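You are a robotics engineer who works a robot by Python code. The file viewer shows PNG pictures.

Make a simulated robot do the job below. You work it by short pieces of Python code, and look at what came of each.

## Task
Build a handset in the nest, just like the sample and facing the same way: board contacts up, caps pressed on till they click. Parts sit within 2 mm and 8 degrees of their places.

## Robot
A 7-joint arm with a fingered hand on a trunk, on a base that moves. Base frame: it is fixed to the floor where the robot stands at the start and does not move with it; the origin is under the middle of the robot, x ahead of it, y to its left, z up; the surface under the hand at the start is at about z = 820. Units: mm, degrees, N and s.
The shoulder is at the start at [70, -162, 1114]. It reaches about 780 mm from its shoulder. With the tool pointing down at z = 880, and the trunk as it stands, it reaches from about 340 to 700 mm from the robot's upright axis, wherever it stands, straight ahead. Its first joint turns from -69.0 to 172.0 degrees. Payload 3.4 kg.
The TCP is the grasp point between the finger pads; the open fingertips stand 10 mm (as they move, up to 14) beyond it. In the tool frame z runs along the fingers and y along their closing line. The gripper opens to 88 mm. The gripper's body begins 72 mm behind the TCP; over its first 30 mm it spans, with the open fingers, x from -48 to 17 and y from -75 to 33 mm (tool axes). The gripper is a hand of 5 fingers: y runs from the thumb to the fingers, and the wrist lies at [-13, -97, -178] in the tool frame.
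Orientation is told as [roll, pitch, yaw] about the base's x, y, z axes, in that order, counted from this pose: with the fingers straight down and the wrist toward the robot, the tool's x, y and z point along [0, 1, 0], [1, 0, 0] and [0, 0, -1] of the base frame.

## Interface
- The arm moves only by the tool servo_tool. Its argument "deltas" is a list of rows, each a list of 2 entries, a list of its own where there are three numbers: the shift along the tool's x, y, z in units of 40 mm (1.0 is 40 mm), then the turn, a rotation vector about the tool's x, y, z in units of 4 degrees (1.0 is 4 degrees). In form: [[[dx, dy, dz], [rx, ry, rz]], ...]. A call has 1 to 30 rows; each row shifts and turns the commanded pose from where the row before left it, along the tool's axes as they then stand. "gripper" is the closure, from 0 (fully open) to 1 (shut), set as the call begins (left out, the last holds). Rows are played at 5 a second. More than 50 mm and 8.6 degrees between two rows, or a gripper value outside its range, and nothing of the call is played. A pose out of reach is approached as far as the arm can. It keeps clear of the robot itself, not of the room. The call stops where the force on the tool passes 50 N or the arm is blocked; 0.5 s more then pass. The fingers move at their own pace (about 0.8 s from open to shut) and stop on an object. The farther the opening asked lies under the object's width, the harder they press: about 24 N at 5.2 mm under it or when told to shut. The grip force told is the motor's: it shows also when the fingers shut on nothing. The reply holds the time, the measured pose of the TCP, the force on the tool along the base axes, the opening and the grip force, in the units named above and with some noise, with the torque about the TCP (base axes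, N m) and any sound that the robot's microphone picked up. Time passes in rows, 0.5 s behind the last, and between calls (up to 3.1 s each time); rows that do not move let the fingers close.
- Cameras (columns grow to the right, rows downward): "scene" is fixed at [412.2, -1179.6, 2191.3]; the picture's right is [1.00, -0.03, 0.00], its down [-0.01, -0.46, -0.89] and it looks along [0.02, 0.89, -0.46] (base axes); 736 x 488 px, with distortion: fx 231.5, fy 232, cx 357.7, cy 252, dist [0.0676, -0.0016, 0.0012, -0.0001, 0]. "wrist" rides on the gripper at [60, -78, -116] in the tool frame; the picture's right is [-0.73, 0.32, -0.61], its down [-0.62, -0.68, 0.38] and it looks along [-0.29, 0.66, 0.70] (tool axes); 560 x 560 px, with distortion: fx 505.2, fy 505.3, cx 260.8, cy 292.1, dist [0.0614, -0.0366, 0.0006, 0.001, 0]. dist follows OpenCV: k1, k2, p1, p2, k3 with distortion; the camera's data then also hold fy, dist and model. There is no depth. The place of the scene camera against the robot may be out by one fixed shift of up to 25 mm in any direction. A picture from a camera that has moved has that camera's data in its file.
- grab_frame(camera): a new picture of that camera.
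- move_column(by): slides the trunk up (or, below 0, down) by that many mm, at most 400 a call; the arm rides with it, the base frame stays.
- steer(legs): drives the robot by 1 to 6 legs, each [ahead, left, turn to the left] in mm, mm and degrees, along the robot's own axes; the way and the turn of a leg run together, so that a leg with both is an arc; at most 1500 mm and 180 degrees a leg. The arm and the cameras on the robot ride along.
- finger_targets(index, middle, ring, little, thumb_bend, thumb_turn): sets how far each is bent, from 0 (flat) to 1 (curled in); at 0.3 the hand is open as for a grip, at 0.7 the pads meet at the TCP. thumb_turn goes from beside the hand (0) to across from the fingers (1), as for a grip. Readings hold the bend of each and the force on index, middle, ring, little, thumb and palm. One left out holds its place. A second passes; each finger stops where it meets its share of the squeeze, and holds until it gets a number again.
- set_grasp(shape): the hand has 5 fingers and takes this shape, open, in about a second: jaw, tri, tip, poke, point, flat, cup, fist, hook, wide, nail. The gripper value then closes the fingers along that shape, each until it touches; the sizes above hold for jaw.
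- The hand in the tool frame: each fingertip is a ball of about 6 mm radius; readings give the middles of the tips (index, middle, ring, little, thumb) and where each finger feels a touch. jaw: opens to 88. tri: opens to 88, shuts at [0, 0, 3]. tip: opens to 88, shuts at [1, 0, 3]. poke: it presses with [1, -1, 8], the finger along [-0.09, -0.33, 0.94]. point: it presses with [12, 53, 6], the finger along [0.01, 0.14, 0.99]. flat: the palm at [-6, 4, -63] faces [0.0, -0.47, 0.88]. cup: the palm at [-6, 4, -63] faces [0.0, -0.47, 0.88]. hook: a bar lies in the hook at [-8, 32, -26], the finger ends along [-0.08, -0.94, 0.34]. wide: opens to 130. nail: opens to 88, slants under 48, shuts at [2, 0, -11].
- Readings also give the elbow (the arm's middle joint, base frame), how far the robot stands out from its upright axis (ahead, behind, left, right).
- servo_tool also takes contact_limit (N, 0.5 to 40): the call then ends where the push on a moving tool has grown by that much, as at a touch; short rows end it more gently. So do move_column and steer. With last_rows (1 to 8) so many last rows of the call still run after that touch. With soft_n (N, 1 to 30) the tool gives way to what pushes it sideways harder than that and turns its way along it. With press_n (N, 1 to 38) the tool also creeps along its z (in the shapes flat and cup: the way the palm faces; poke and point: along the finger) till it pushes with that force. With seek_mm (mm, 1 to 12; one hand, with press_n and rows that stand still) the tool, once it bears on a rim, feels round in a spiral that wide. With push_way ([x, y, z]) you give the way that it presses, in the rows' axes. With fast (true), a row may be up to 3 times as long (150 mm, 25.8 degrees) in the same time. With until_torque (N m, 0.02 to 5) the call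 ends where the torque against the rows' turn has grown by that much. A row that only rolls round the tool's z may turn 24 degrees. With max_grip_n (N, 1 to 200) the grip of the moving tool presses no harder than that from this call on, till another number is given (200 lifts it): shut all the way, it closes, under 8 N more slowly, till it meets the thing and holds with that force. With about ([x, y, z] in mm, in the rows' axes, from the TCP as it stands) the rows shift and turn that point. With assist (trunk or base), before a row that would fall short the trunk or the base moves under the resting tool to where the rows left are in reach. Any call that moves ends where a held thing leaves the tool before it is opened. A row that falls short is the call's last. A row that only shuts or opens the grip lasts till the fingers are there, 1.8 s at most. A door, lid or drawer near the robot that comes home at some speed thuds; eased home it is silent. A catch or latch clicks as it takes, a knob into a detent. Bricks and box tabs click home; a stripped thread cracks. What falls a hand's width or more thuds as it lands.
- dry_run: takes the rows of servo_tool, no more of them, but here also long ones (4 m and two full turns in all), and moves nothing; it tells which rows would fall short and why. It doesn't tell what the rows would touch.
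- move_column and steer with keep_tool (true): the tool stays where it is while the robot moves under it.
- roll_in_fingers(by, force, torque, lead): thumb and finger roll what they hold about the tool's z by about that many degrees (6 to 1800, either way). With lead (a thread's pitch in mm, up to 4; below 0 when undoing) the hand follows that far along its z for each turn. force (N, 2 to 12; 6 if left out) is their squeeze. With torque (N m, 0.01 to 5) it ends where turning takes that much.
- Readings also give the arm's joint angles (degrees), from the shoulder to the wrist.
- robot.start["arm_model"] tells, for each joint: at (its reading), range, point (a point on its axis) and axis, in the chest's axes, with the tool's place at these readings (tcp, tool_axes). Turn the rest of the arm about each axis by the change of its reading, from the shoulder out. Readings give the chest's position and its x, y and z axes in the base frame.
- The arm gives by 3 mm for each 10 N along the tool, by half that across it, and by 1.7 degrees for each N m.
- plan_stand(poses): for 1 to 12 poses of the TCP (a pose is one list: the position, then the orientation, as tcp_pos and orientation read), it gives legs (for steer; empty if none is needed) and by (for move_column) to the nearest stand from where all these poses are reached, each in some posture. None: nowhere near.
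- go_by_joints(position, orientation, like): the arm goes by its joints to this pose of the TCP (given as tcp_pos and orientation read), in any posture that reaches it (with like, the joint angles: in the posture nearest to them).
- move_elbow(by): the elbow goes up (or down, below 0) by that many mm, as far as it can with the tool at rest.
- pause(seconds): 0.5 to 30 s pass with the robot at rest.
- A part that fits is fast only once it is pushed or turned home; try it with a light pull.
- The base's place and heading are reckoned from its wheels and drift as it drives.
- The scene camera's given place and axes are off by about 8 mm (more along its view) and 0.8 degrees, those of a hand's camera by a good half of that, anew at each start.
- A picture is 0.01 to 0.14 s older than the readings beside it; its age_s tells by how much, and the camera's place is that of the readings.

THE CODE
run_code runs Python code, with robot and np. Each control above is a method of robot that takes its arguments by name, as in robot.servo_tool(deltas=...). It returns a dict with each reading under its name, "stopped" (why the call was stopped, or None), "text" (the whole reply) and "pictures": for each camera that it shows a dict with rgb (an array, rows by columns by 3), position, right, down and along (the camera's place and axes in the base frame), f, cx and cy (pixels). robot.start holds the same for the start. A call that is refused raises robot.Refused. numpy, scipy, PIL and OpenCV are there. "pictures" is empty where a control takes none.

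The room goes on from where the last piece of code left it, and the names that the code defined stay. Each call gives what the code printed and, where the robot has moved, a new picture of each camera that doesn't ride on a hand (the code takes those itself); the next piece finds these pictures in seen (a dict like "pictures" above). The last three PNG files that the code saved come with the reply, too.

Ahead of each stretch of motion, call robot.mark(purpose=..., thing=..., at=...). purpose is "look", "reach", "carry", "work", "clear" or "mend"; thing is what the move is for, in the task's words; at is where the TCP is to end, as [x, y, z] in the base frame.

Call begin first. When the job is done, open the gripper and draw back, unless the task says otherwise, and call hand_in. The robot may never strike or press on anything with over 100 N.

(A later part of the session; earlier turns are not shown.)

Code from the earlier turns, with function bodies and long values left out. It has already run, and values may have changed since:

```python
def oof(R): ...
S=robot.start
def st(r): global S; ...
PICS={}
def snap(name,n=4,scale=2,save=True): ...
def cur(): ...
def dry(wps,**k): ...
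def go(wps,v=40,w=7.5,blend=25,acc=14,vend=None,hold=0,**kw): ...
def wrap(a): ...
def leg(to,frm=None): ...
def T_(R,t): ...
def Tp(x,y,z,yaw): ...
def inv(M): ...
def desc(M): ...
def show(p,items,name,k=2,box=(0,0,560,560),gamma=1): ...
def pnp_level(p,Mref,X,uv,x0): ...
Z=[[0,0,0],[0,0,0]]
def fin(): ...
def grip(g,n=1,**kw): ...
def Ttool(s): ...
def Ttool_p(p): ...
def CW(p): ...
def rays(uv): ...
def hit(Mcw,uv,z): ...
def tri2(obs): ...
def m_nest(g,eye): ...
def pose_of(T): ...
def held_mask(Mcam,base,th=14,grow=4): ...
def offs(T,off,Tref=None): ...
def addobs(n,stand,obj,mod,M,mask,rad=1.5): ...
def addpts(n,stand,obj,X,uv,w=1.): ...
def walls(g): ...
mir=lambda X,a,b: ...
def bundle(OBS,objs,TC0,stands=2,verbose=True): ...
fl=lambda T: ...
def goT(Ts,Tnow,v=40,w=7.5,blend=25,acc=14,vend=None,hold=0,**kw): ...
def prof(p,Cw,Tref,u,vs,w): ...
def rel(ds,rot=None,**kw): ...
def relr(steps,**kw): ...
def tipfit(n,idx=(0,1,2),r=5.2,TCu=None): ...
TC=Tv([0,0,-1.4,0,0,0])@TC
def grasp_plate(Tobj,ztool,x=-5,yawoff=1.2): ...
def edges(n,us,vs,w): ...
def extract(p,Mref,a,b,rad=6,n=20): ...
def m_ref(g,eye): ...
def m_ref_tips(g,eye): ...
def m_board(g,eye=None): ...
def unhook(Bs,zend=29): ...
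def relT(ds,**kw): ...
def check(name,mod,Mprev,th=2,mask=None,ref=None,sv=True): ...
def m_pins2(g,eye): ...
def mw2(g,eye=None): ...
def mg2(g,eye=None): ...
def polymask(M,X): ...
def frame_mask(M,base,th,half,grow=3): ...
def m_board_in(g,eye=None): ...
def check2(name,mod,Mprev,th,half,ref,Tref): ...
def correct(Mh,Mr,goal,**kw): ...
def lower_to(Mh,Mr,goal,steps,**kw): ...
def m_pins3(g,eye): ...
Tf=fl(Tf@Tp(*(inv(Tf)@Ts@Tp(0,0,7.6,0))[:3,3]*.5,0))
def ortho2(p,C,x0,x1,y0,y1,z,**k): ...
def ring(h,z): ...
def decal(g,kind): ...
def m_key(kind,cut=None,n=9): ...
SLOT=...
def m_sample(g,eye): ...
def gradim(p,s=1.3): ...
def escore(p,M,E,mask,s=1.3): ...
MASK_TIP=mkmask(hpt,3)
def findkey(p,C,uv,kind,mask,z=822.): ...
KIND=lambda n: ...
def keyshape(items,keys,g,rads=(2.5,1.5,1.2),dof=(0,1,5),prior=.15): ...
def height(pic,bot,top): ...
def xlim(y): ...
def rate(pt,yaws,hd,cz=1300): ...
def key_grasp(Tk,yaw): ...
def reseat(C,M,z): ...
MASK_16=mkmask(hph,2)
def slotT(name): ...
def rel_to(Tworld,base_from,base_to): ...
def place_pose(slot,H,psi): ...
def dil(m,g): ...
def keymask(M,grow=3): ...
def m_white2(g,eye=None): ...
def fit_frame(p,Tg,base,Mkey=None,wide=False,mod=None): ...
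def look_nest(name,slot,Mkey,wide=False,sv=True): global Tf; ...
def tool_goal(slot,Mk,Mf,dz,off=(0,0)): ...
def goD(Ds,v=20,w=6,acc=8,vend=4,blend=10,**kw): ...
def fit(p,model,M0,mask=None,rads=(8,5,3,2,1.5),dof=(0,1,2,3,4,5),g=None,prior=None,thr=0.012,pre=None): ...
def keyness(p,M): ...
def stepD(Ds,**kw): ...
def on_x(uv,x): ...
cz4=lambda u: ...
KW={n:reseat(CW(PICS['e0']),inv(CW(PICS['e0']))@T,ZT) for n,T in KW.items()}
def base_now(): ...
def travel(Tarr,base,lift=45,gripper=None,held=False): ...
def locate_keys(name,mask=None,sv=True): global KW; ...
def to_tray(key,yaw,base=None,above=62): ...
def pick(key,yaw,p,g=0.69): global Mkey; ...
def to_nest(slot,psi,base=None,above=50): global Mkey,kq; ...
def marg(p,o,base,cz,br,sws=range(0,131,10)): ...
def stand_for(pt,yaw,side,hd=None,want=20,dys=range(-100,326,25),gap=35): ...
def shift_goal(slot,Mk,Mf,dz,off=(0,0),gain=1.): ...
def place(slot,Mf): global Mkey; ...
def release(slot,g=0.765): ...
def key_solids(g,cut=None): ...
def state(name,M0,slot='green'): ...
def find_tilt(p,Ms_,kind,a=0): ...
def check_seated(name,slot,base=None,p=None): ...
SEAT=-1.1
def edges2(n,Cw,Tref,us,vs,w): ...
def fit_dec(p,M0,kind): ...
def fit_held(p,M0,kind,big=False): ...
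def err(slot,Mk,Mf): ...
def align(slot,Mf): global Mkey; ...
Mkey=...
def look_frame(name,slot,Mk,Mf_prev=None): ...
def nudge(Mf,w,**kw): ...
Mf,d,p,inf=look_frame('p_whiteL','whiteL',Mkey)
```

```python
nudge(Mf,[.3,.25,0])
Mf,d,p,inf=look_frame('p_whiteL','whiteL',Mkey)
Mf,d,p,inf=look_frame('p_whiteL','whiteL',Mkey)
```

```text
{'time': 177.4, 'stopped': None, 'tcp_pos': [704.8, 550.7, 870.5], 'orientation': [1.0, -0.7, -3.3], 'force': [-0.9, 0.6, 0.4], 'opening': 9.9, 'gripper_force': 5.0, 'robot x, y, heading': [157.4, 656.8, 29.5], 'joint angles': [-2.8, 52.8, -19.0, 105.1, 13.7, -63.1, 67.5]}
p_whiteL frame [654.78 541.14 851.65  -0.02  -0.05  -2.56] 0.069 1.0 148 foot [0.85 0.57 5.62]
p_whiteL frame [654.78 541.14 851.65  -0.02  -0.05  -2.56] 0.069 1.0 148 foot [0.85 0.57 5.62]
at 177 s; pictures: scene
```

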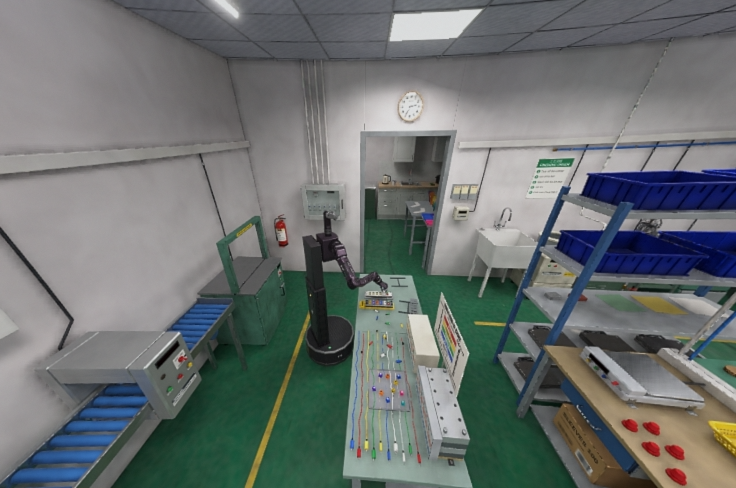

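```python
r=st(robot.servo_tool(deltas=[Z]*3,press_n=2,seek_mm=2)); print(r['text'][:600]); fin()
Mf,d,p,inf=look_frame('p_whiteL','whiteL',Mkey)
Mk2,ik=fit_held(p,Mkey,'^',True); print(desc(TC@Mk2),ik['mad'],ik['inl'],err('whiteL',Mk2,Mf).round(2))
show(p,[(Mk2,m_key('^')),(Mf,inf['E'])],'p_whiteL',k=4,box=(90,220,350,520),gamma=.8)
```

```text
{'time': 188.7, 'stopped': 'stopped in row 3: the held thing left the tool; the commanded pose is now the measured one', 'tcp_pos': [705.7, 552.0, 874.9], 'orientation': [1.0, -0.7, -3.3], 'force': [-0.1, -0.6, 3.5], 'opening': 0.0, 'gripper_force': 4.9, 'robot x, y, heading': [157.4, 656.8, 29.5], 'joint angles': [-2.6, 52.9, -18.3, 105.3, 14.4, -63.4, 66.7]}
time: 188.7
tcp_pos: [705.7, 552.0, 874.9]
orientation: [1.0, -0.7, -3.3]
force: [-0.1, -0.6, 3.5]
mean force: [0.08, -0.13, 0.93]
ft_torque: [0.02, 0.05, -0.01]
opening: 0.0
gripper_force: 4.9
shape: tip
bend: [0.7, 0.94, 0.96, 0.97, 0.7, 1.0]
finger forces: [0.1, 0.0, 0.1, 0.1, 0.1, 0.1]
fingertips: [[2.1, 0.8, 3.2], [-7.8, -3.2, -40.2], [-21.8, -5.5, -48.4], [-31.2, -7.4, -53.4], [0.0, -2.7, 2.5]]
joint angles: [-2.6, 52.9, -18.3, 105.3, 14.4, -63.4, 66.7]
elbow: [432.1, 351.5, 1103.6]
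joints allow a turn about the tool's z of: [20.0, -40.0]
the tool went since the first touch: [2.2, -0.6, 
tips [[2.1, 0.8, 3.2], [-7.8, -3.2, -40.2], [-21.8, -5.5, -48.4], [-31.2, -7.4, -53.4], [0.0, -2.7, 2.5]] ff [0.1, 0.0, 0.1, 0.1, 0.1, 0.1] tq [0.02, 0.05, -0.01]
p_whiteL frame [653.52 542.26 851.65  -0.    -0.02  -2.57] 0.072 1.0 163 foot [ 3.3   0.02 10.24]
[  1.75  -3.75  18.84 178.72  -0.42  81.38] 0.352 0.63 [ 0.18  0.97 10.14]
at 189 s; pictures: scene, p_whiteL.png
```

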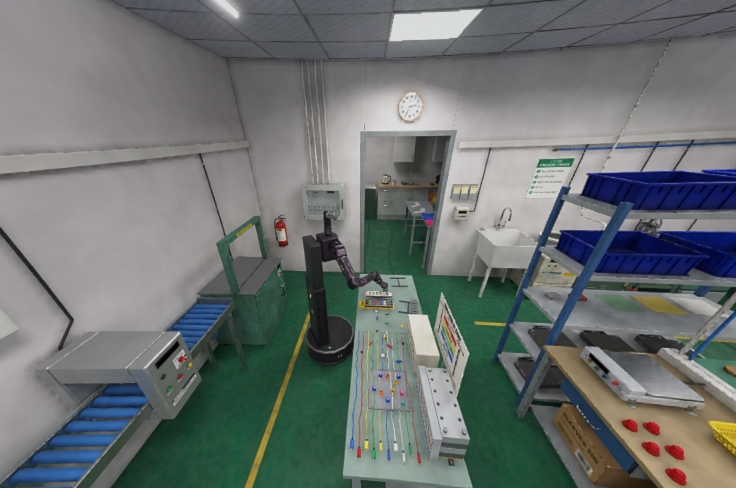

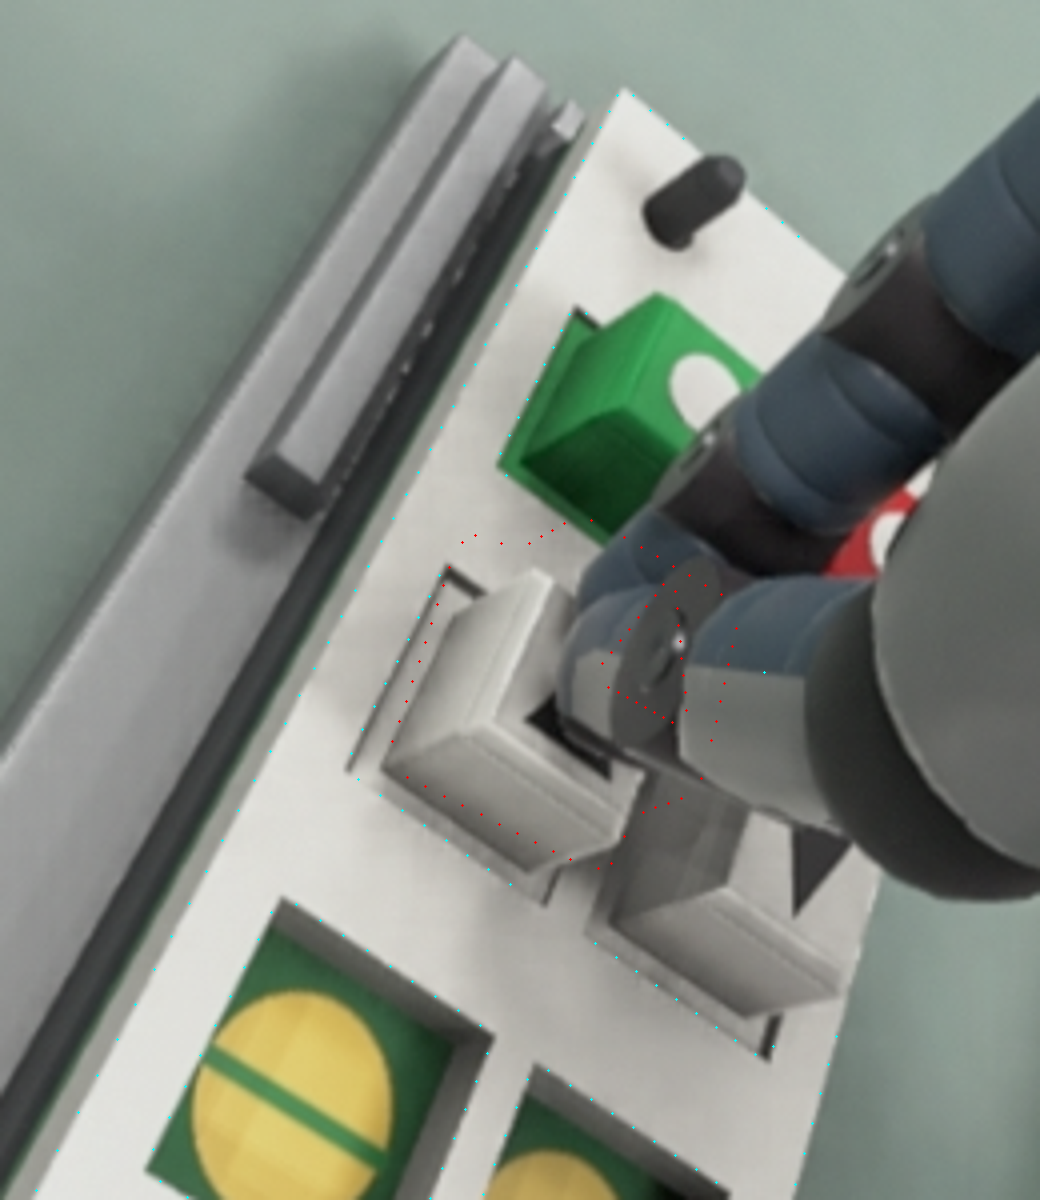

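```python
print(S['text'][560:])
ok=check_seated('r_whiteL','whiteL',base=MASK_TIP,p=p)
```

```text
went since the first touch: [2.2, -0.6, 12.2]
trunk travel left (down, up): [-784.0, 156.0]
robot x, y, heading: [157.4, 656.8, 29.5]
stands out: [459.0, 261.0, 261.0, 480.0]
chest position: [159.9, 655.6, 1296.6]
chest axes: [[0.8704, 0.4924, 0.0003], [-0.4924, 0.8704, 0.0019], [0.0007, -0.0018, 1.0]]
stopped in row 3: the held thing left the tool; the commanded pose is now the measured one
whiteL NOT SEATED [  0.98   0.46   2.13  -3.63 -16.68   4.98] 0.387 0.75 24 frame [653.54 542.25 851.58   0.02  -0.04  -2.57] 0.081
at 189 s; pictures: r_whiteL.png
```

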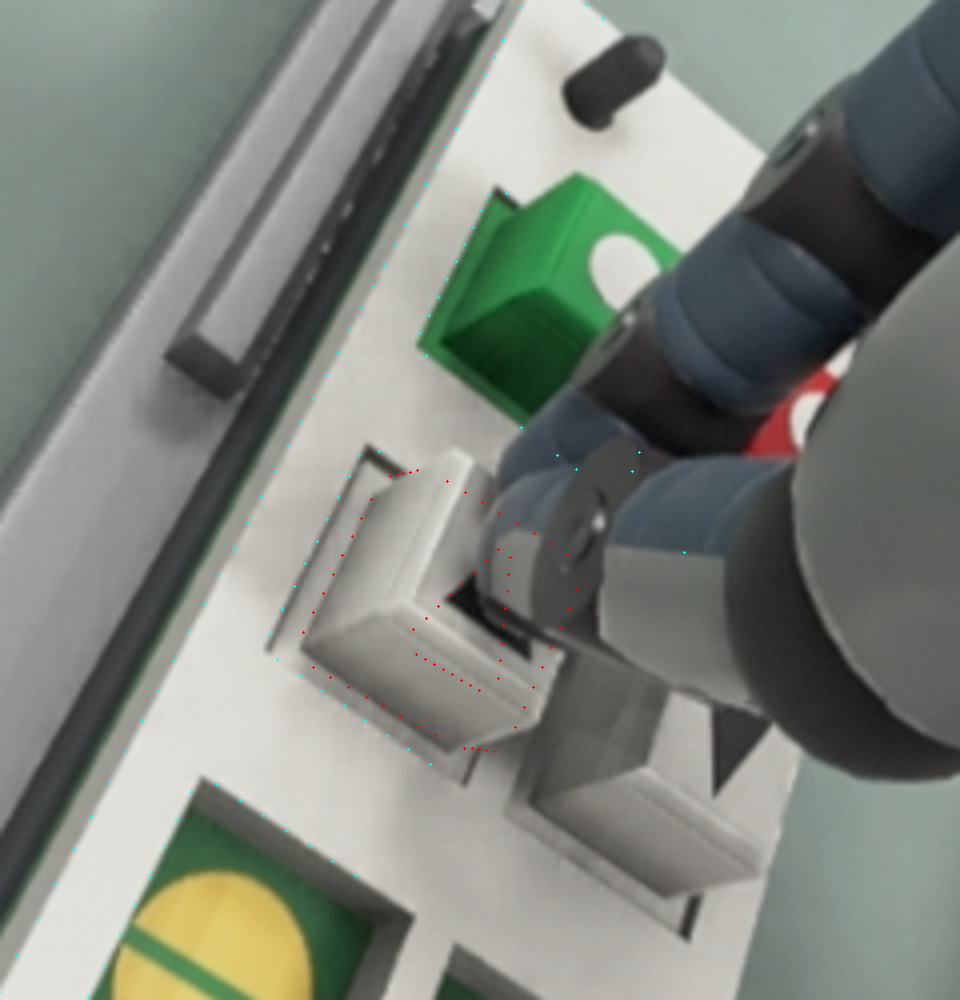

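```python
Mf,inf=fit_frame(p,Tf,MASK_TIP|MASK_16); u,v,a=SLOT['whiteL']; Ms_=Mf@Tp(u,v,-6,a)
Mk,ik_=fit(p,m_key('^',cut=8),Ms_@Tp(0,0,SEAT,0),MASK_TIP,rads=(3,2,1.5),prior=[.4,.4,1,2,2,2],thr=.006); d=desc(inv(Ms_)@Mk); d[2]-=SEAT; print(d,ik_['mad'],ik_['inl'],ik_['n'])
show(p,[(Mk,m_key('^',cut=8)),(Mf,inf['E'])],'r_whiteL',k=4,box=(110,250,350,500),gamma=.8)
print({k:desc(v)[[0,1,5]] for k,v in KW.items()})
```

```text
[-0.45  0.68 -0.67  4.22  1.74  0.98] 0.317 0.64 56
{'purple1': array([ 606.31, -241.23, -120.19]), 'orange1': array([ 649.28, -247.77,  134.63]), 'blue1': array([ 716.59, -249.42,   20.55]), 'yellow1': array([ 693.93, -285.7 ,   22.98]), 'yellow2': array([ 672.52, -332.28,  -39.13]), 'purple2': array([ 561.59, -323.14, -176.2 ]), 'orange2': array([ 601.33, -346.57,  -29.07]), 'blue2': array([ 634.17, -384.71,  -74.35])}
at 189 s; pictures: r_whiteL.png
```

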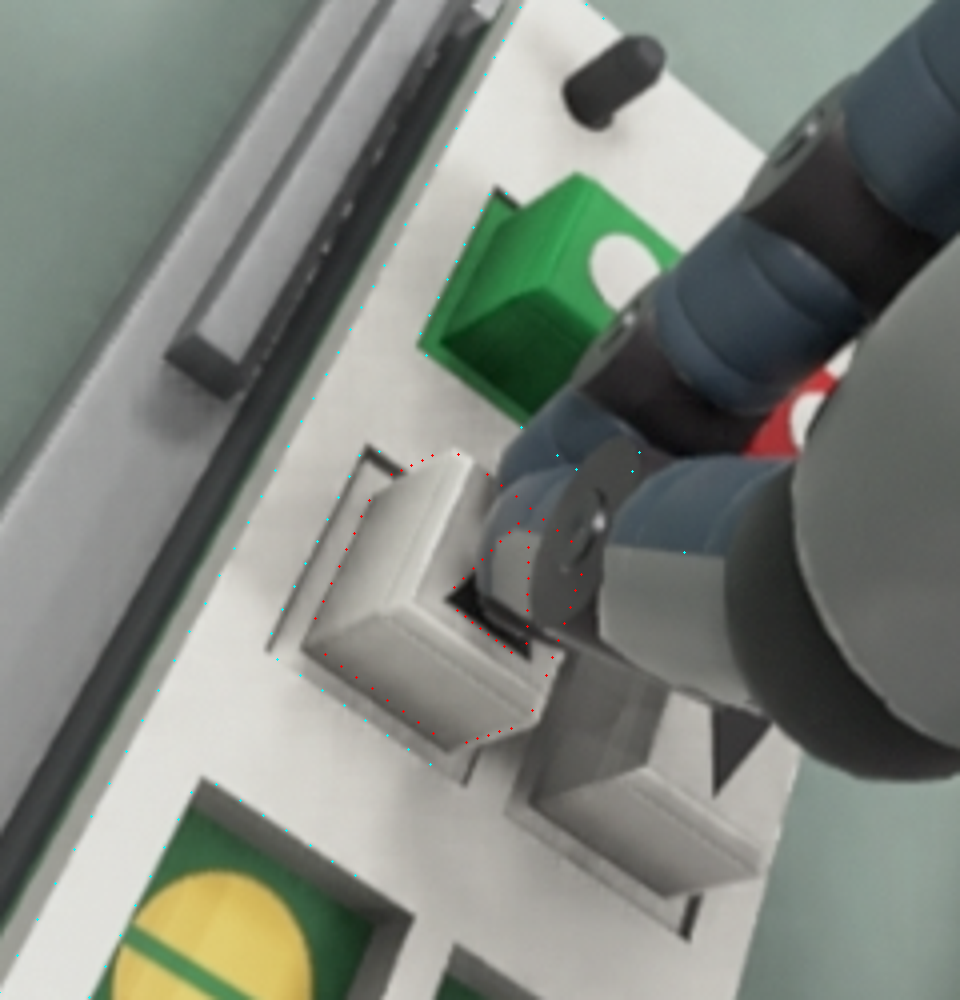

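```python
def travel(Tarr,base,lift=45,gripper=None,held=False):
    "rise, bring the arm to the pose that it needs on arrival, and drive"
    Tc=rel_to(Tarr,base_now(),base); p0,R_=cur(); pc_,oc=pose_of(Tc); o0=oof(R_)
    oc[2]=base_now()[2]+(wrap(oc[2]-base_now()[2]-45)+45); o0[2]=base_now()[2]+(wrap(o0[2]-base_now()[2]-45)+45)
    wps=[(p0+[0,0,lift],o0),(pc_,oc)]
    n,t=dry(wps)
    if 'every row is in reach' not in t: print(t); raise RuntimeError('out of reach')
    go(wps,acc=11,blend=18,**({} if gripper is None else {'gripper':gripper}))
    if S['stopped']: raise RuntimeError('stopped')
    if held and S['finger forces'][0]<1.5: fin(); raise RuntimeError('lost it')
    st(robot.steer(legs=[leg(base)]))
    if S['stopped']: raise RuntimeError('stopped')
def to_tray(key,yaw,base=None,above=62,gripper=None,lift=45):
    Tg=key_grasp(KW[key],yaw)
    if base is None: base,m=stand_for(Tg[:3,3],oof(Tg[:3,:3])[2],+1); print('stand',np.round(base),m)
    robot.mark(purpose='reach',thing=key.rstrip('12')+' key',at=Tg[:3,3].tolist())
    travel(Tp(0,0,above,0)@Tg,base,gripper=gripper,lift=lift)
    return locate_keys('t_'+key)
CZ=1294
p=to_tray('blue1',21,gripper=.72,lift=36)
```

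```text
stand [112. -50.  28.] 20
{'time': 191.4, 'stopped': None, 'tcp_pos': [769.5, 472.4, 902.6], 'orientation': [0.2, 0.1, 21.9], 'force': [0.2, 0.2, -0.1], 'opening': 24.8, 'gripper_force': 0.0, 'robot x, y, heading': [157.4, 656.8, 29.5], 'joint angles': [3.3, 70.7, -24.8, 85.5, 58.2, -32.7, 20.2]}
{'time': 195.7, 'stopped': None, 'tcp_pos': [749.0, -256.0, 901.7], 'orientation': [0.2, 0.1, 22.3], 'force': [0.0, 0.4, -0.2], 'opening': 24.8, 'gripper_force': 0.1, 'robot x, y, heading': [135.0, -70.5, 29.9], 'joint angles': [3.4, 70.6, -24.8, 85.5, 58.2, -32.8, 20.2]}
t_blue1 seen ['blue1'] drift [7.5 4.7] 0.47 0.114 1.0
at 196 s; pictures: scene, t_blue1.png
```

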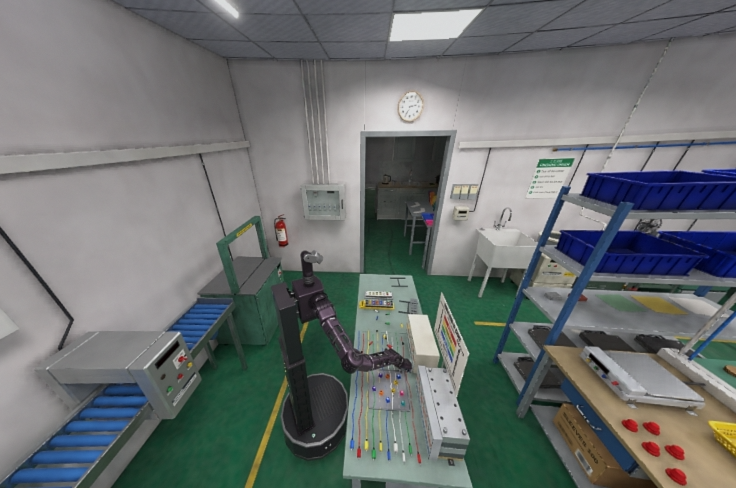

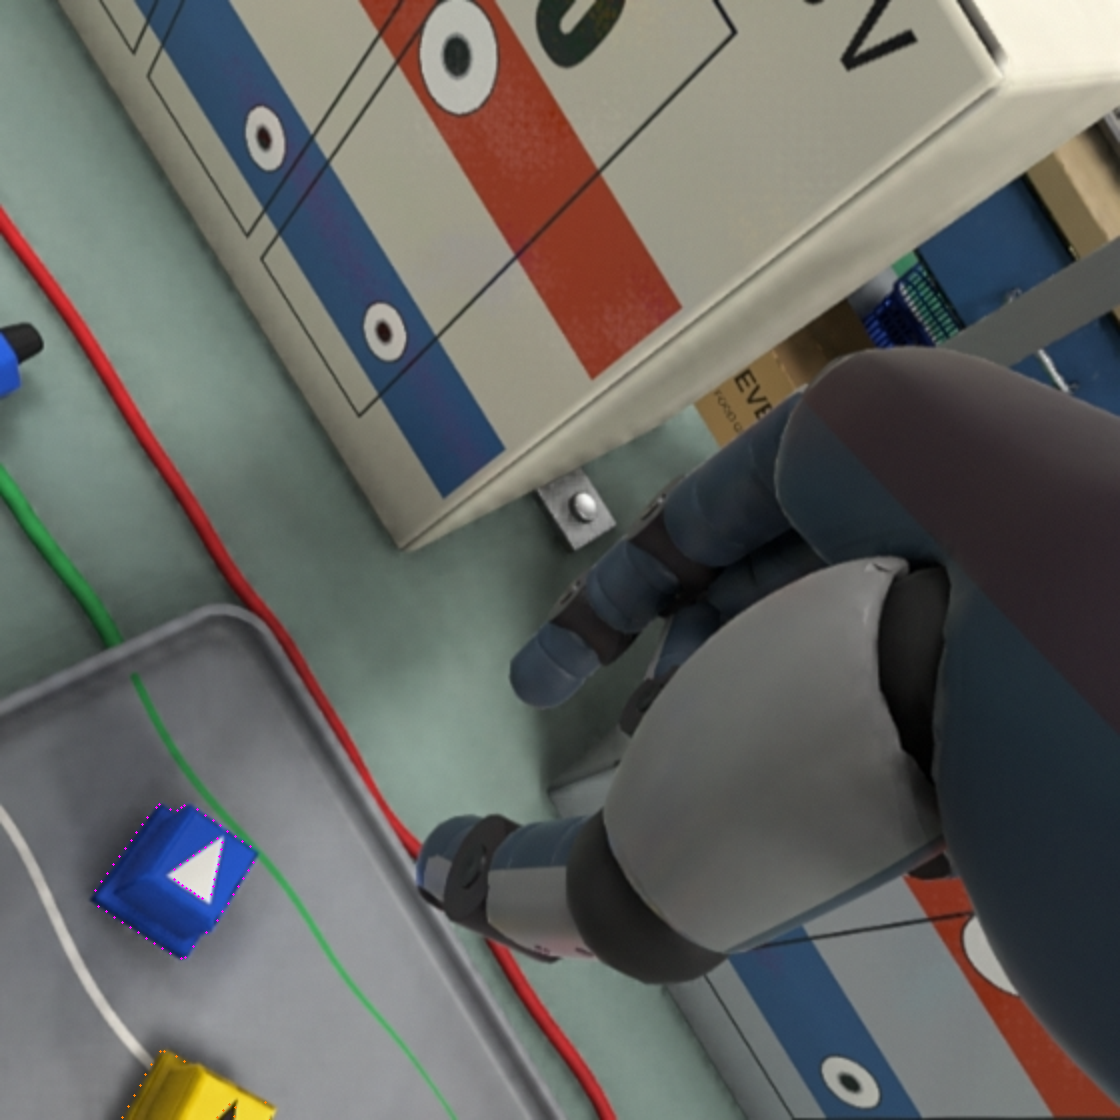

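```python
pick('blue1',21,p)
```

```text
blue1 [ 724.14 -244.71  822.7     0.      0.     21.03] 0.113 1.0 68
{'time': 198.1, 'stopped': None, 'tcp_pos': [726.6, -245.2, 842.6], 'orientation': [0.0, -0.2, 20.9], 'force': [-0.4, -0.8, 0.3], 'opening': 28.3, 'gripper_force': 0.1, 'robot x, y, heading': [135.0, -70.5, 29.9], 'joint angles': [0.6, 62.6, -25.3, 82.0, 46.6, -29.2, 25.4]}
  off [ 1.84 -0.62  0.94] 0.11 1.0
{'time': 199.7, 'stopped': None, 'tcp_pos': [726.3, -245.1, 842.1], 'orientation': [0.0, -0.2, 20.9], 'force': [0.7, -0.3, -0.2], 'opening': 14.9, 'gripper_force': 5.1, 'robot x, y, heading': [135.0, -70.5, 29.9], 'joint angles': [0.5, 62.5, -25.3, 82.0, 46.5, -29.2, 25.4]}
tips [[0.7, 12.6, 2.2], [-6.7, -3.2, -43.9], [-21.2, -6.0, -49.8], [-29.7, -7.0, -54.9], [0.5, -13.4, 1.7]] ff [4.5, 0.0, 0.0, 0.0, 4.6, 0.0] tq [0.02, -0.04, 0.01]
  held [   1.97    0.43   18.94 -179.59   -0.7    87.66] 0.187 0.98 51 [[0.2, 7.4, 2.7], None, None, None, [0.4, -8.0, 2.0]]
at 200 s; pictures: scene, h_blue1.png
```

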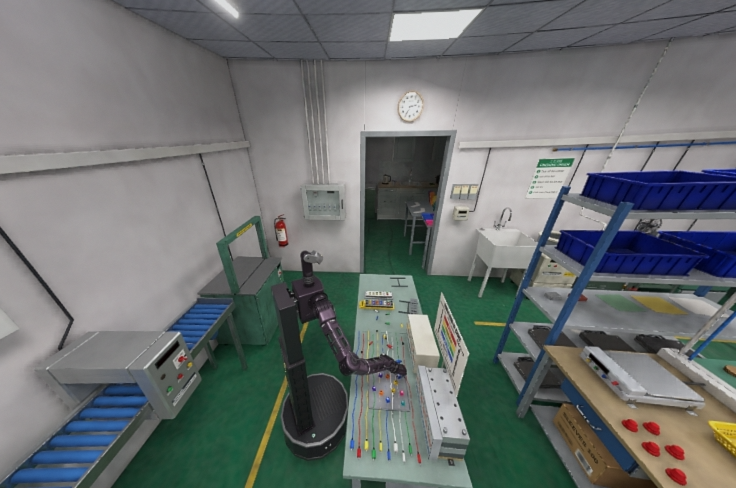

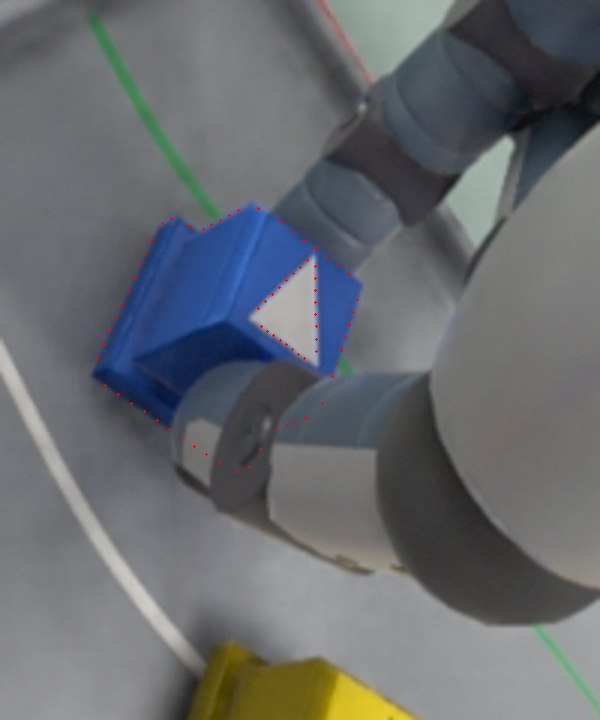

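```python
def align(slot,Mf):
    global Mkey
    goD([tool_goal(slot,Mkey,Mf,30),tool_goal(slot,Mkey,Mf,13)])
    if S['stopped']: raise RuntimeError('stopped')
    Mkey,Mf,e=look_nest('p_'+slot,slot,Mkey,sv=False)
    assert np.abs(e[:2]).max()<5 and np.abs(e[3:]).max()<3.5
    rot=np.abs(e[3:]).max()>.8; gl=tool_goal if rot else shift_goal
    stepD([gl(slot,Mkey,Mf,dz) for dz in (10.5,8,6.8)])
    for k in range(3):
        Mf,d,p,inf=look_frame('p_'+slot,slot,Mkey)
        if np.abs(d[:2]).max()<.45+.1*k or k==2: break
        stepD([shift_goal(slot,Mkey,Mf,max(min(d[2],6.8),6.2),gain=.6)])
    return Mf,d
def insert(slot,d):
    "straight down with the trunk; tells whether the foot is in the pocket"
    global Mkey,Mf
    st(robot.move_column(by=-float(d[2]-.3),contact_limit=2.5)); fin()
    Mf,d,p,inf=look_frame('i_'+slot,slot,Mkey); kind='o' if SLOT[slot][2] is None else '^'
    Md,ik=fit_dec(p,Mkey,kind); d2=err(slot,Md,Mf); print('  key in tool',desc(TC@Mkey),'->',desc(TC@Md),'foot',d2.round(2))
    show(p,[(Mkey,m_key(kind)),(Mf,inf['E'])],'i_'+slot,k=4,box=(110,250,350,500),gamma=.8)
    return d
Mf=to_nest('blueL',85.5)
```

```text
stand [152. 453.  28.] 26
{'time': 203.0, 'stopped': None, 'tcp_pos': [651.4, 46.5, 913.7], 'orientation': [0.2, 0.3, 87.1], 'force': [0.3, -0.5, -0.1], 'opening': 14.8, 'gripper_force': 5.5, 'robot x, y, heading': [135.0, -70.5, 29.9], 'joint angles': [36.4, 42.1, -47.0, 87.8, 71.8, -56.9, -31.8]}
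{'time': 206.4, 'stopped': None, 'tcp_pos': [661.2, 565.7, 914.1], 'orientation': [0.2, 0.2, 85.8], 'force': [-0.1, 0.7, 0.2], 'opening': 14.9, 'gripper_force': 5.2, 'robot x, y, heading': [140.7, 455.1, 28.7], 'joint angles': [36.5, 42.1, -47.0, 87.9, 71.7, -56.9, -31.6]}
tips [[0.7, 12.6, 2.2], [-7.0, -1.9, -48.8], [-20.7, -3.7, -53.3], [-31.6, -5.1, -57.6], [1.2, -12.0, 1.4]] ff [4.4, 0.0, 0.0, 0.0, 4.4, 0.0] tq [-0.03, -0.04, 0.01]
n_blueL key in tool [   2.46    0.25   18.73 -179.58   -1.29   90.1 ] 0.1 1.0 53 | frame [646.73 544.15 850.94   0.06  -0.08  -2.  ] 0.076 0.94 285
   key in pocket (u,v,z,r,p,y) [-4.98 10.23 50.07 -1.58  0.72 -2.26]
at 206 s; pictures: scene, n_blueL.png
```

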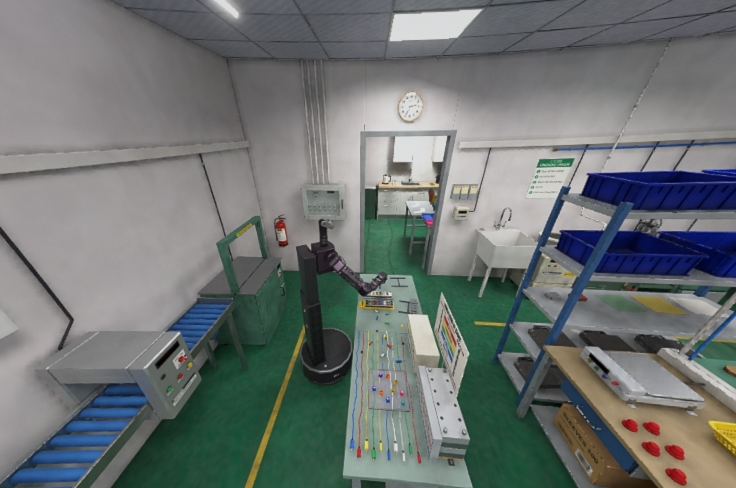

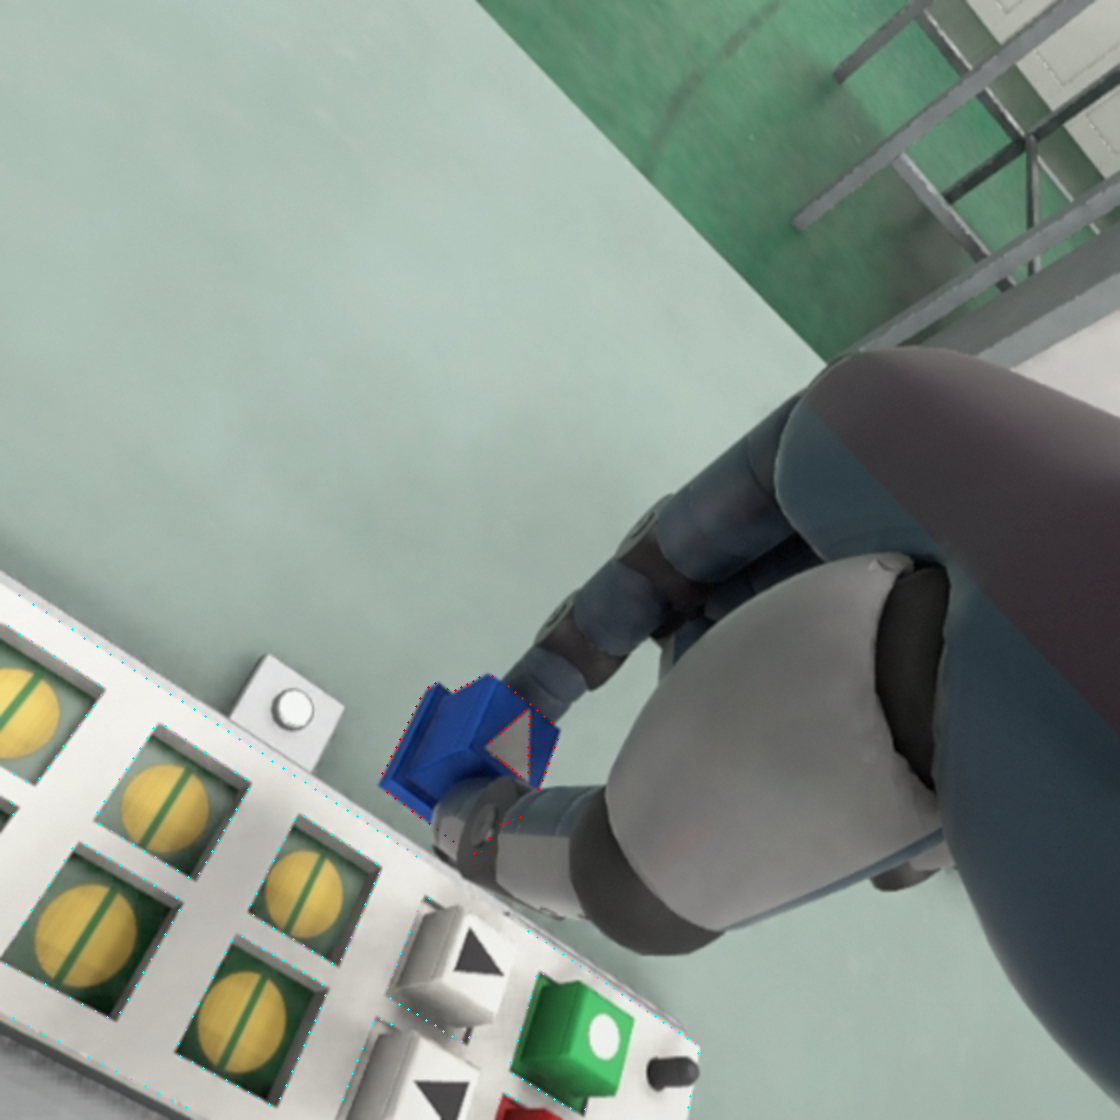

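```python
def seat_of(p,Mf,slot,mask):
    u,v,a=SLOT[slot]; kind='o' if a is None else '^'; Ms_=Mf@Tp(u,v,-6,a or 0)
    Mk,ik_=fit(p,lambda g,e:decal(g,kind),Ms_@Tp(0,0,SEAT,0),mask,dof=(0,1,5),rads=(4,2.5,1.5),prior=[1,1,1,1,1,2])
    Mk,ik_=fit(p,m_key(kind,cut=8),Mk,mask,rads=(2,1.5),prior=[.4,.4,.5,1.5,1.5,2],thr=.006); d=desc(inv(Ms_)@Mk); d[2]-=SEAT
    print(slot,d,ik_['mad'],ik_['inl'],ik_['n']); return Mk
_=seat_of(PICS['n_blueL'],Mf,'whiteL',MASK_16)
Mf,d=align('blueL',Mf)
```

```text
whiteL [-0.07 -0.48 -0.11 -0.92 -0.05  0.  ] 0.158 0.84 57
{'time': 207.8, 'stopped': None, 'tcp_pos': [666.0, 554.1, 877.3], 'orientation': [-0.6, -1.6, 88.3], 'force': [-0.4, 0.0, 0.4], 'opening': 14.9, 'gripper_force': 5.6, 'robot x, y, heading': [140.8, 455.2, 28.7], 'joint angles': [33.4, 40.8, -46.4, 80.9, 76.4, -52.3, -43.7]}
p_blueL key in tool [   2.45    0.25   18.7  -179.64   -1.33   90.07] 0.11 1.0 53 | frame [647.26 543.21 851.47   0.09  -0.11  -2.03] 0.063 0.99 283
   key in pocket (u,v,z,r,p,y) [ 0.11  0.24 13.32  0.15 -0.09  0.26]
{'time': 208.8, 'stopped': None, 'tcp_pos': [665.0, 554.6, 871.7], 'orientation': [-0.6, -1.6, 88.2], 'force': [0.0, -0.2, 0.0], 'opening': 14.3, 'gripper_force': 4.6, 'robot x, y, heading': [140.7, 455.1, 28.7], 'joint angles': [32.9, 40.4, -46.5, 80.0, 76.4, -51.7, -44.5]}
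p_blueL frame [647.02 543.65 851.97   0.09  -0.11  -2.08] 0.073 0.97 274 foot [-0.76 -0.13  7.12]
{'time': 209.2, 'stopped': None, 'tcp_pos': [666.4, 553.0, 870.9], 'orientation': [-0.6, -1.4, 88.2], 'force': [0.6, -1.0, -0.2], 'opening': 13.8, 'gripper_force': 5.4, 'robot x, y, heading': [140.7, 455.1, 28.7], 'joint angles': [33.0, 40.3, -46.5, 79.7, 76.6, -51.7, -44.9]}
p_blueL frame [647.4  542.93 851.58   0.05  -0.08  -2.05] 0.063 0.97 269 foot [ 0.13 -0.92  6.36]
{'time': 209.9, 'stopped': None, 'tcp_pos': [667.4, 555.7, 871.0], 'orientation': [-0.6, -1.4, 88.2], 'force': [0.4, -1.0, 0.6], 'opening': 12.2, 'gripper_force': 4.8, 'robot x, y, heading': [140.7, 455.1, 28.7], 'joint angles': [33.2, 40.1, -46.5, 79.3, 76.6, -51.8, -45.1]}
p_blueL frame [647.55 543.92 852.16   0.06  -0.13  -2.13] 0.085 0.98 281 foot [1.02 0.3  6.07]
at 210 s; pictures: scene
```

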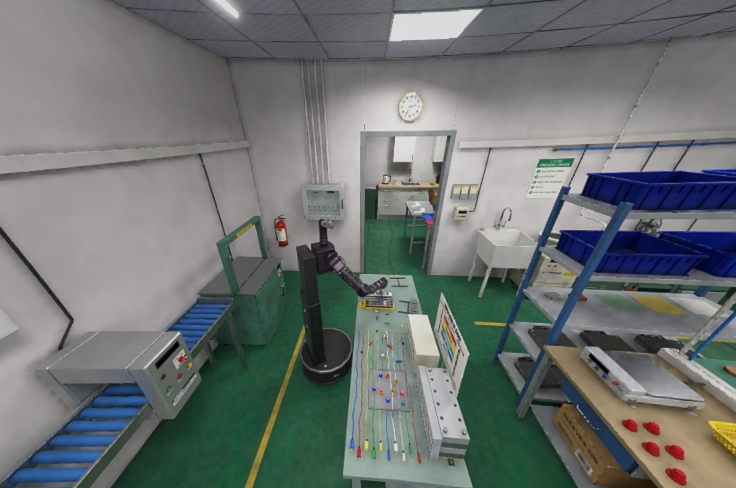

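```python
def descend(slot,d,gain=.7,cl=2.):
    "correct sideways on the way down; stops at a light touch"
    global Mf
    z=d[2]; zs=[q for q in (9.5,7.5,6.2,5.4,4.6,3.8,2.6,1.2,0.) if q<z-.25]
    steps=[]; F=TC@Mf; nlat=max(1,sum(q>6 for q in zs))
    for i,q in enumerate(zs):
        f=min(1,(i+1)/nlat)*gain; steps.append(T_(np.eye(3),F[:3,:3]@np.array([-d[0]*f,-d[1]*f,q-z])))
    stepD(steps,contact_limit=cl); fin()
    Mf,d,p,inf=look_frame('i_'+slot,slot,Mkey); kind='o' if SLOT[slot][2] is None else '^'
    Md,ik=fit_dec(p,Mkey,kind); d2=err(slot,Md,Mf); print('  key in tool',desc(TC@Mkey),'->',desc(TC@Md),'foot',d2.round(2))
    show(p,[(Mkey,m_key(kind)),(Mf,inf['E'])],'i_'+slot,k=4,box=(110,250,350,500),gamma=.8)
    return d
d=descend('blueL',d)
```

```text
{'time': 211.4, 'stopped': None, 'tcp_pos': [665.6, 553.9, 863.4], 'orientation': [-0.6, -1.6, 88.1], 'force': [-0.6, 0.4, 0.0], 'opening': 10.2, 'gripper_force': 5.5, 'robot x, y, heading': [140.8, 455.1, 28.7], 'joint angles': [32.6, 39.7, -46.6, 78.6, 76.6, -51.1, -45.8]}
tips [[1.4, 8.9, 2.7], [-7.0, -1.9, -48.8], [-20.7, -3.7, -53.3], [-31.6, -5.1, -57.6], [-0.5, -8.7, 1.7]] ff [3.0, 0.0, 0.0, 0.1, 2.7, 0.0] tq [-0.02, 0.0, -0.01]
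i_blueL frame [647.72 542.83 851.11   0.13  -0.11  -2.14] 0.072 0.97 274 foot [-0.58  0.21 -0.31]
  key in tool [   2.45    0.25   18.7  -179.64   -1.33   90.07] -> [   2.78   -0.35   18.68 -179.65   -1.33   90.74] foot [-0.9  -0.39 -0.31]
at 212 s; pictures: scene, i_blueL.png
```

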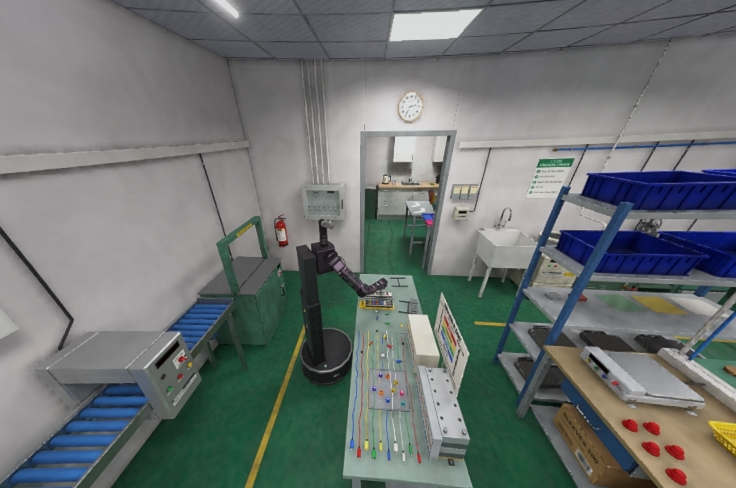

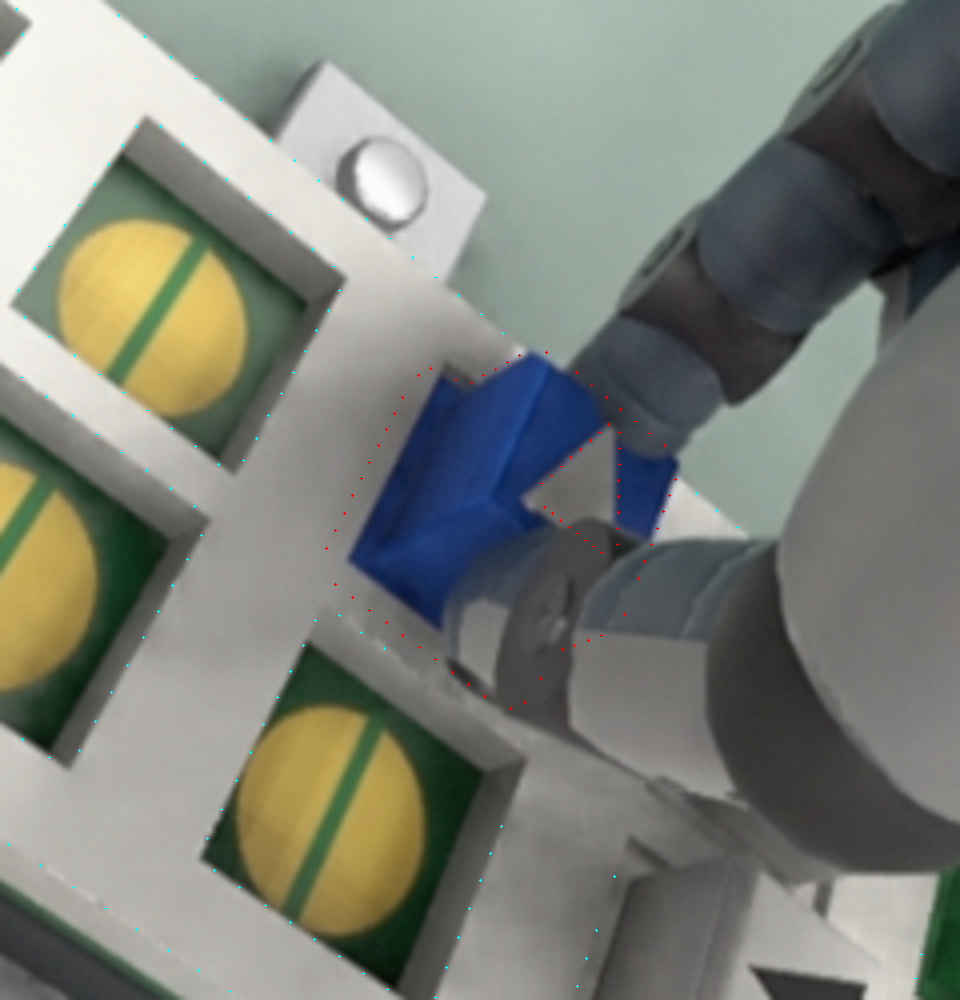

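```python
release('blueL')
```

```text
{'time': 212.9, 'stopped': None, 'tcp_pos': [665.5, 553.9, 863.3], 'orientation': [-0.7, -1.5, 88.3], 'force': [0.0, 0.2, 0.6], 'opening': 19.3, 'gripper_force': 0.1, 'robot x, y, heading': [140.7, 455.1, 28.7], 'joint angles': [32.6, 39.7, -46.6, 78.6, 76.6, -51.1, -45.8]}
tips [[0.1, 16.5, 4.5], [-6.8, -2.7, -39.9], [-20.9, -6.5, -47.5], [-31.3, -6.6, -52.1], [0.5, -16.7, 2.4]] ff [0.0, 0.0, 0.0, 0.0, 0.1, 0.0] tq [-0.01, -0.01, 0.0]
blueL SEATED [-0.07  0.25 -0.29  0.12  0.57  0.01] 0.108 0.93 43 frame [647.83 542.61 851.04   0.09  -0.16  -2.04] 0.072
at 213 s; pictures: scene, r_blueL.png
```

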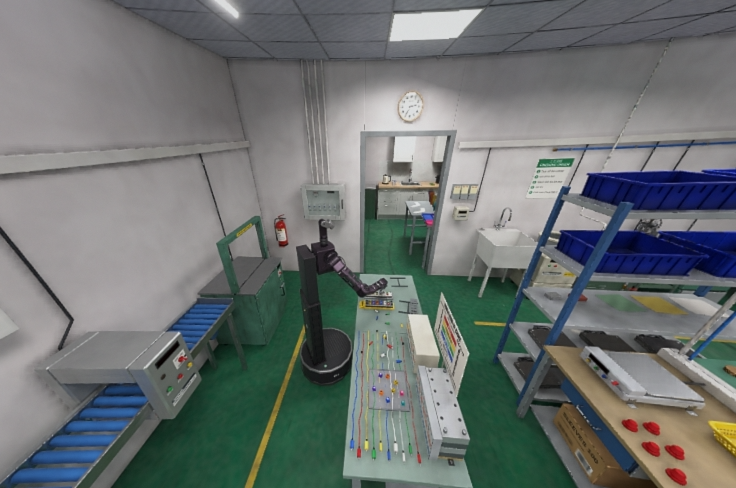

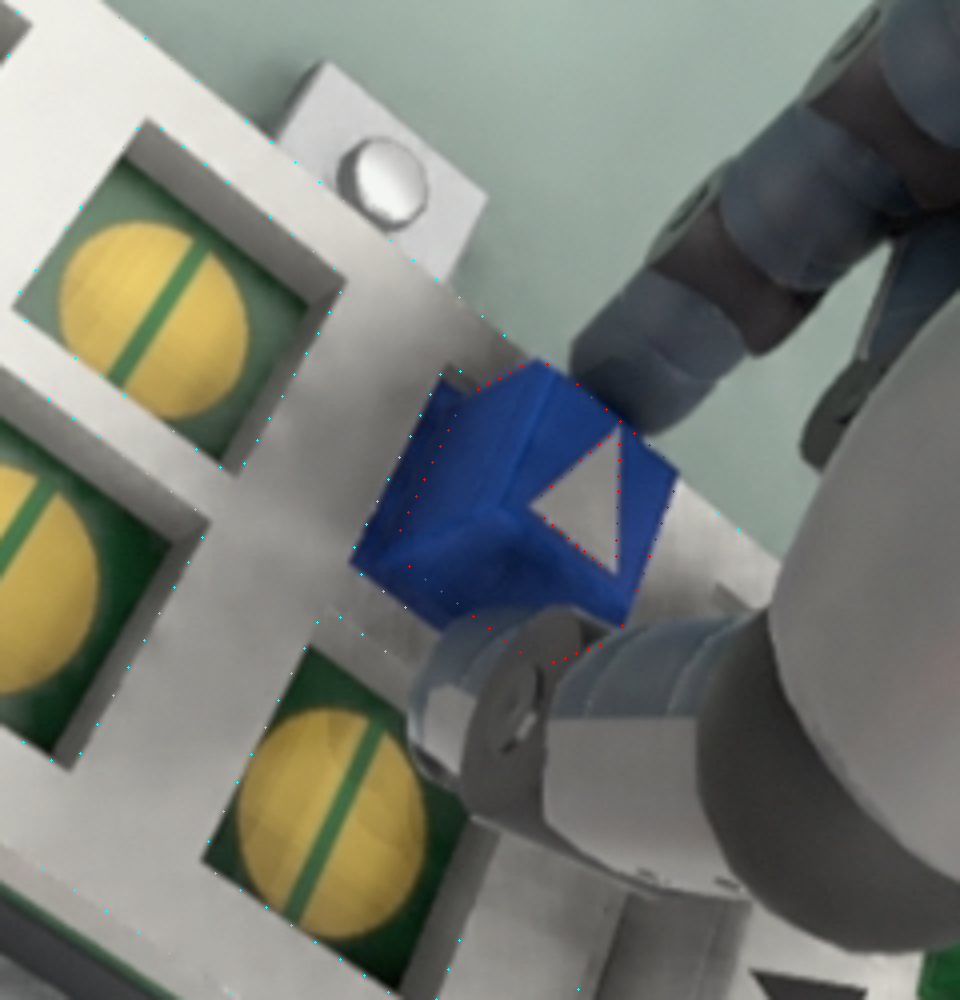

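```python
p=to_tray('blue2',15.5)
```

```text
stand [ 100. -206.   28.] 22
{'time': 216.2, 'stopped': None, 'tcp_pos': [687.0, 286.9, 905.4], 'orientation': [-0.1, 0.0, 16.5], 'force': [-0.6, 0.8, 1.1], 'opening': 17.4, 'gripper_force': 0.1, 'robot x, y, heading': [140.8, 455.1, 28.7], 'joint angles': [-17.3, 71.7, -10.9, 105.6, 34.0, -40.0, 49.7]}
{'time': 219.8, 'stopped': None, 'tcp_pos': [641.8, -393.1, 905.8], 'orientation': [0.0, 0.0, 16.4], 'force': [0.2, -0.9, 0.1], 'opening': 17.4, 'gripper_force': 0.0, 'robot x, y, heading': [98.4, -218.7, 28.3], 'joint angles': [-17.2, 71.6, -10.9, 105.8, 33.8, -40.2, 49.8]}
t_blue2 seen ['yellow1', 'yellow2', 'blue2'] drift [1.8 0.3] 0.93 0.19 0.95
at 220 s; pictures: scene, t_blue2.png
```

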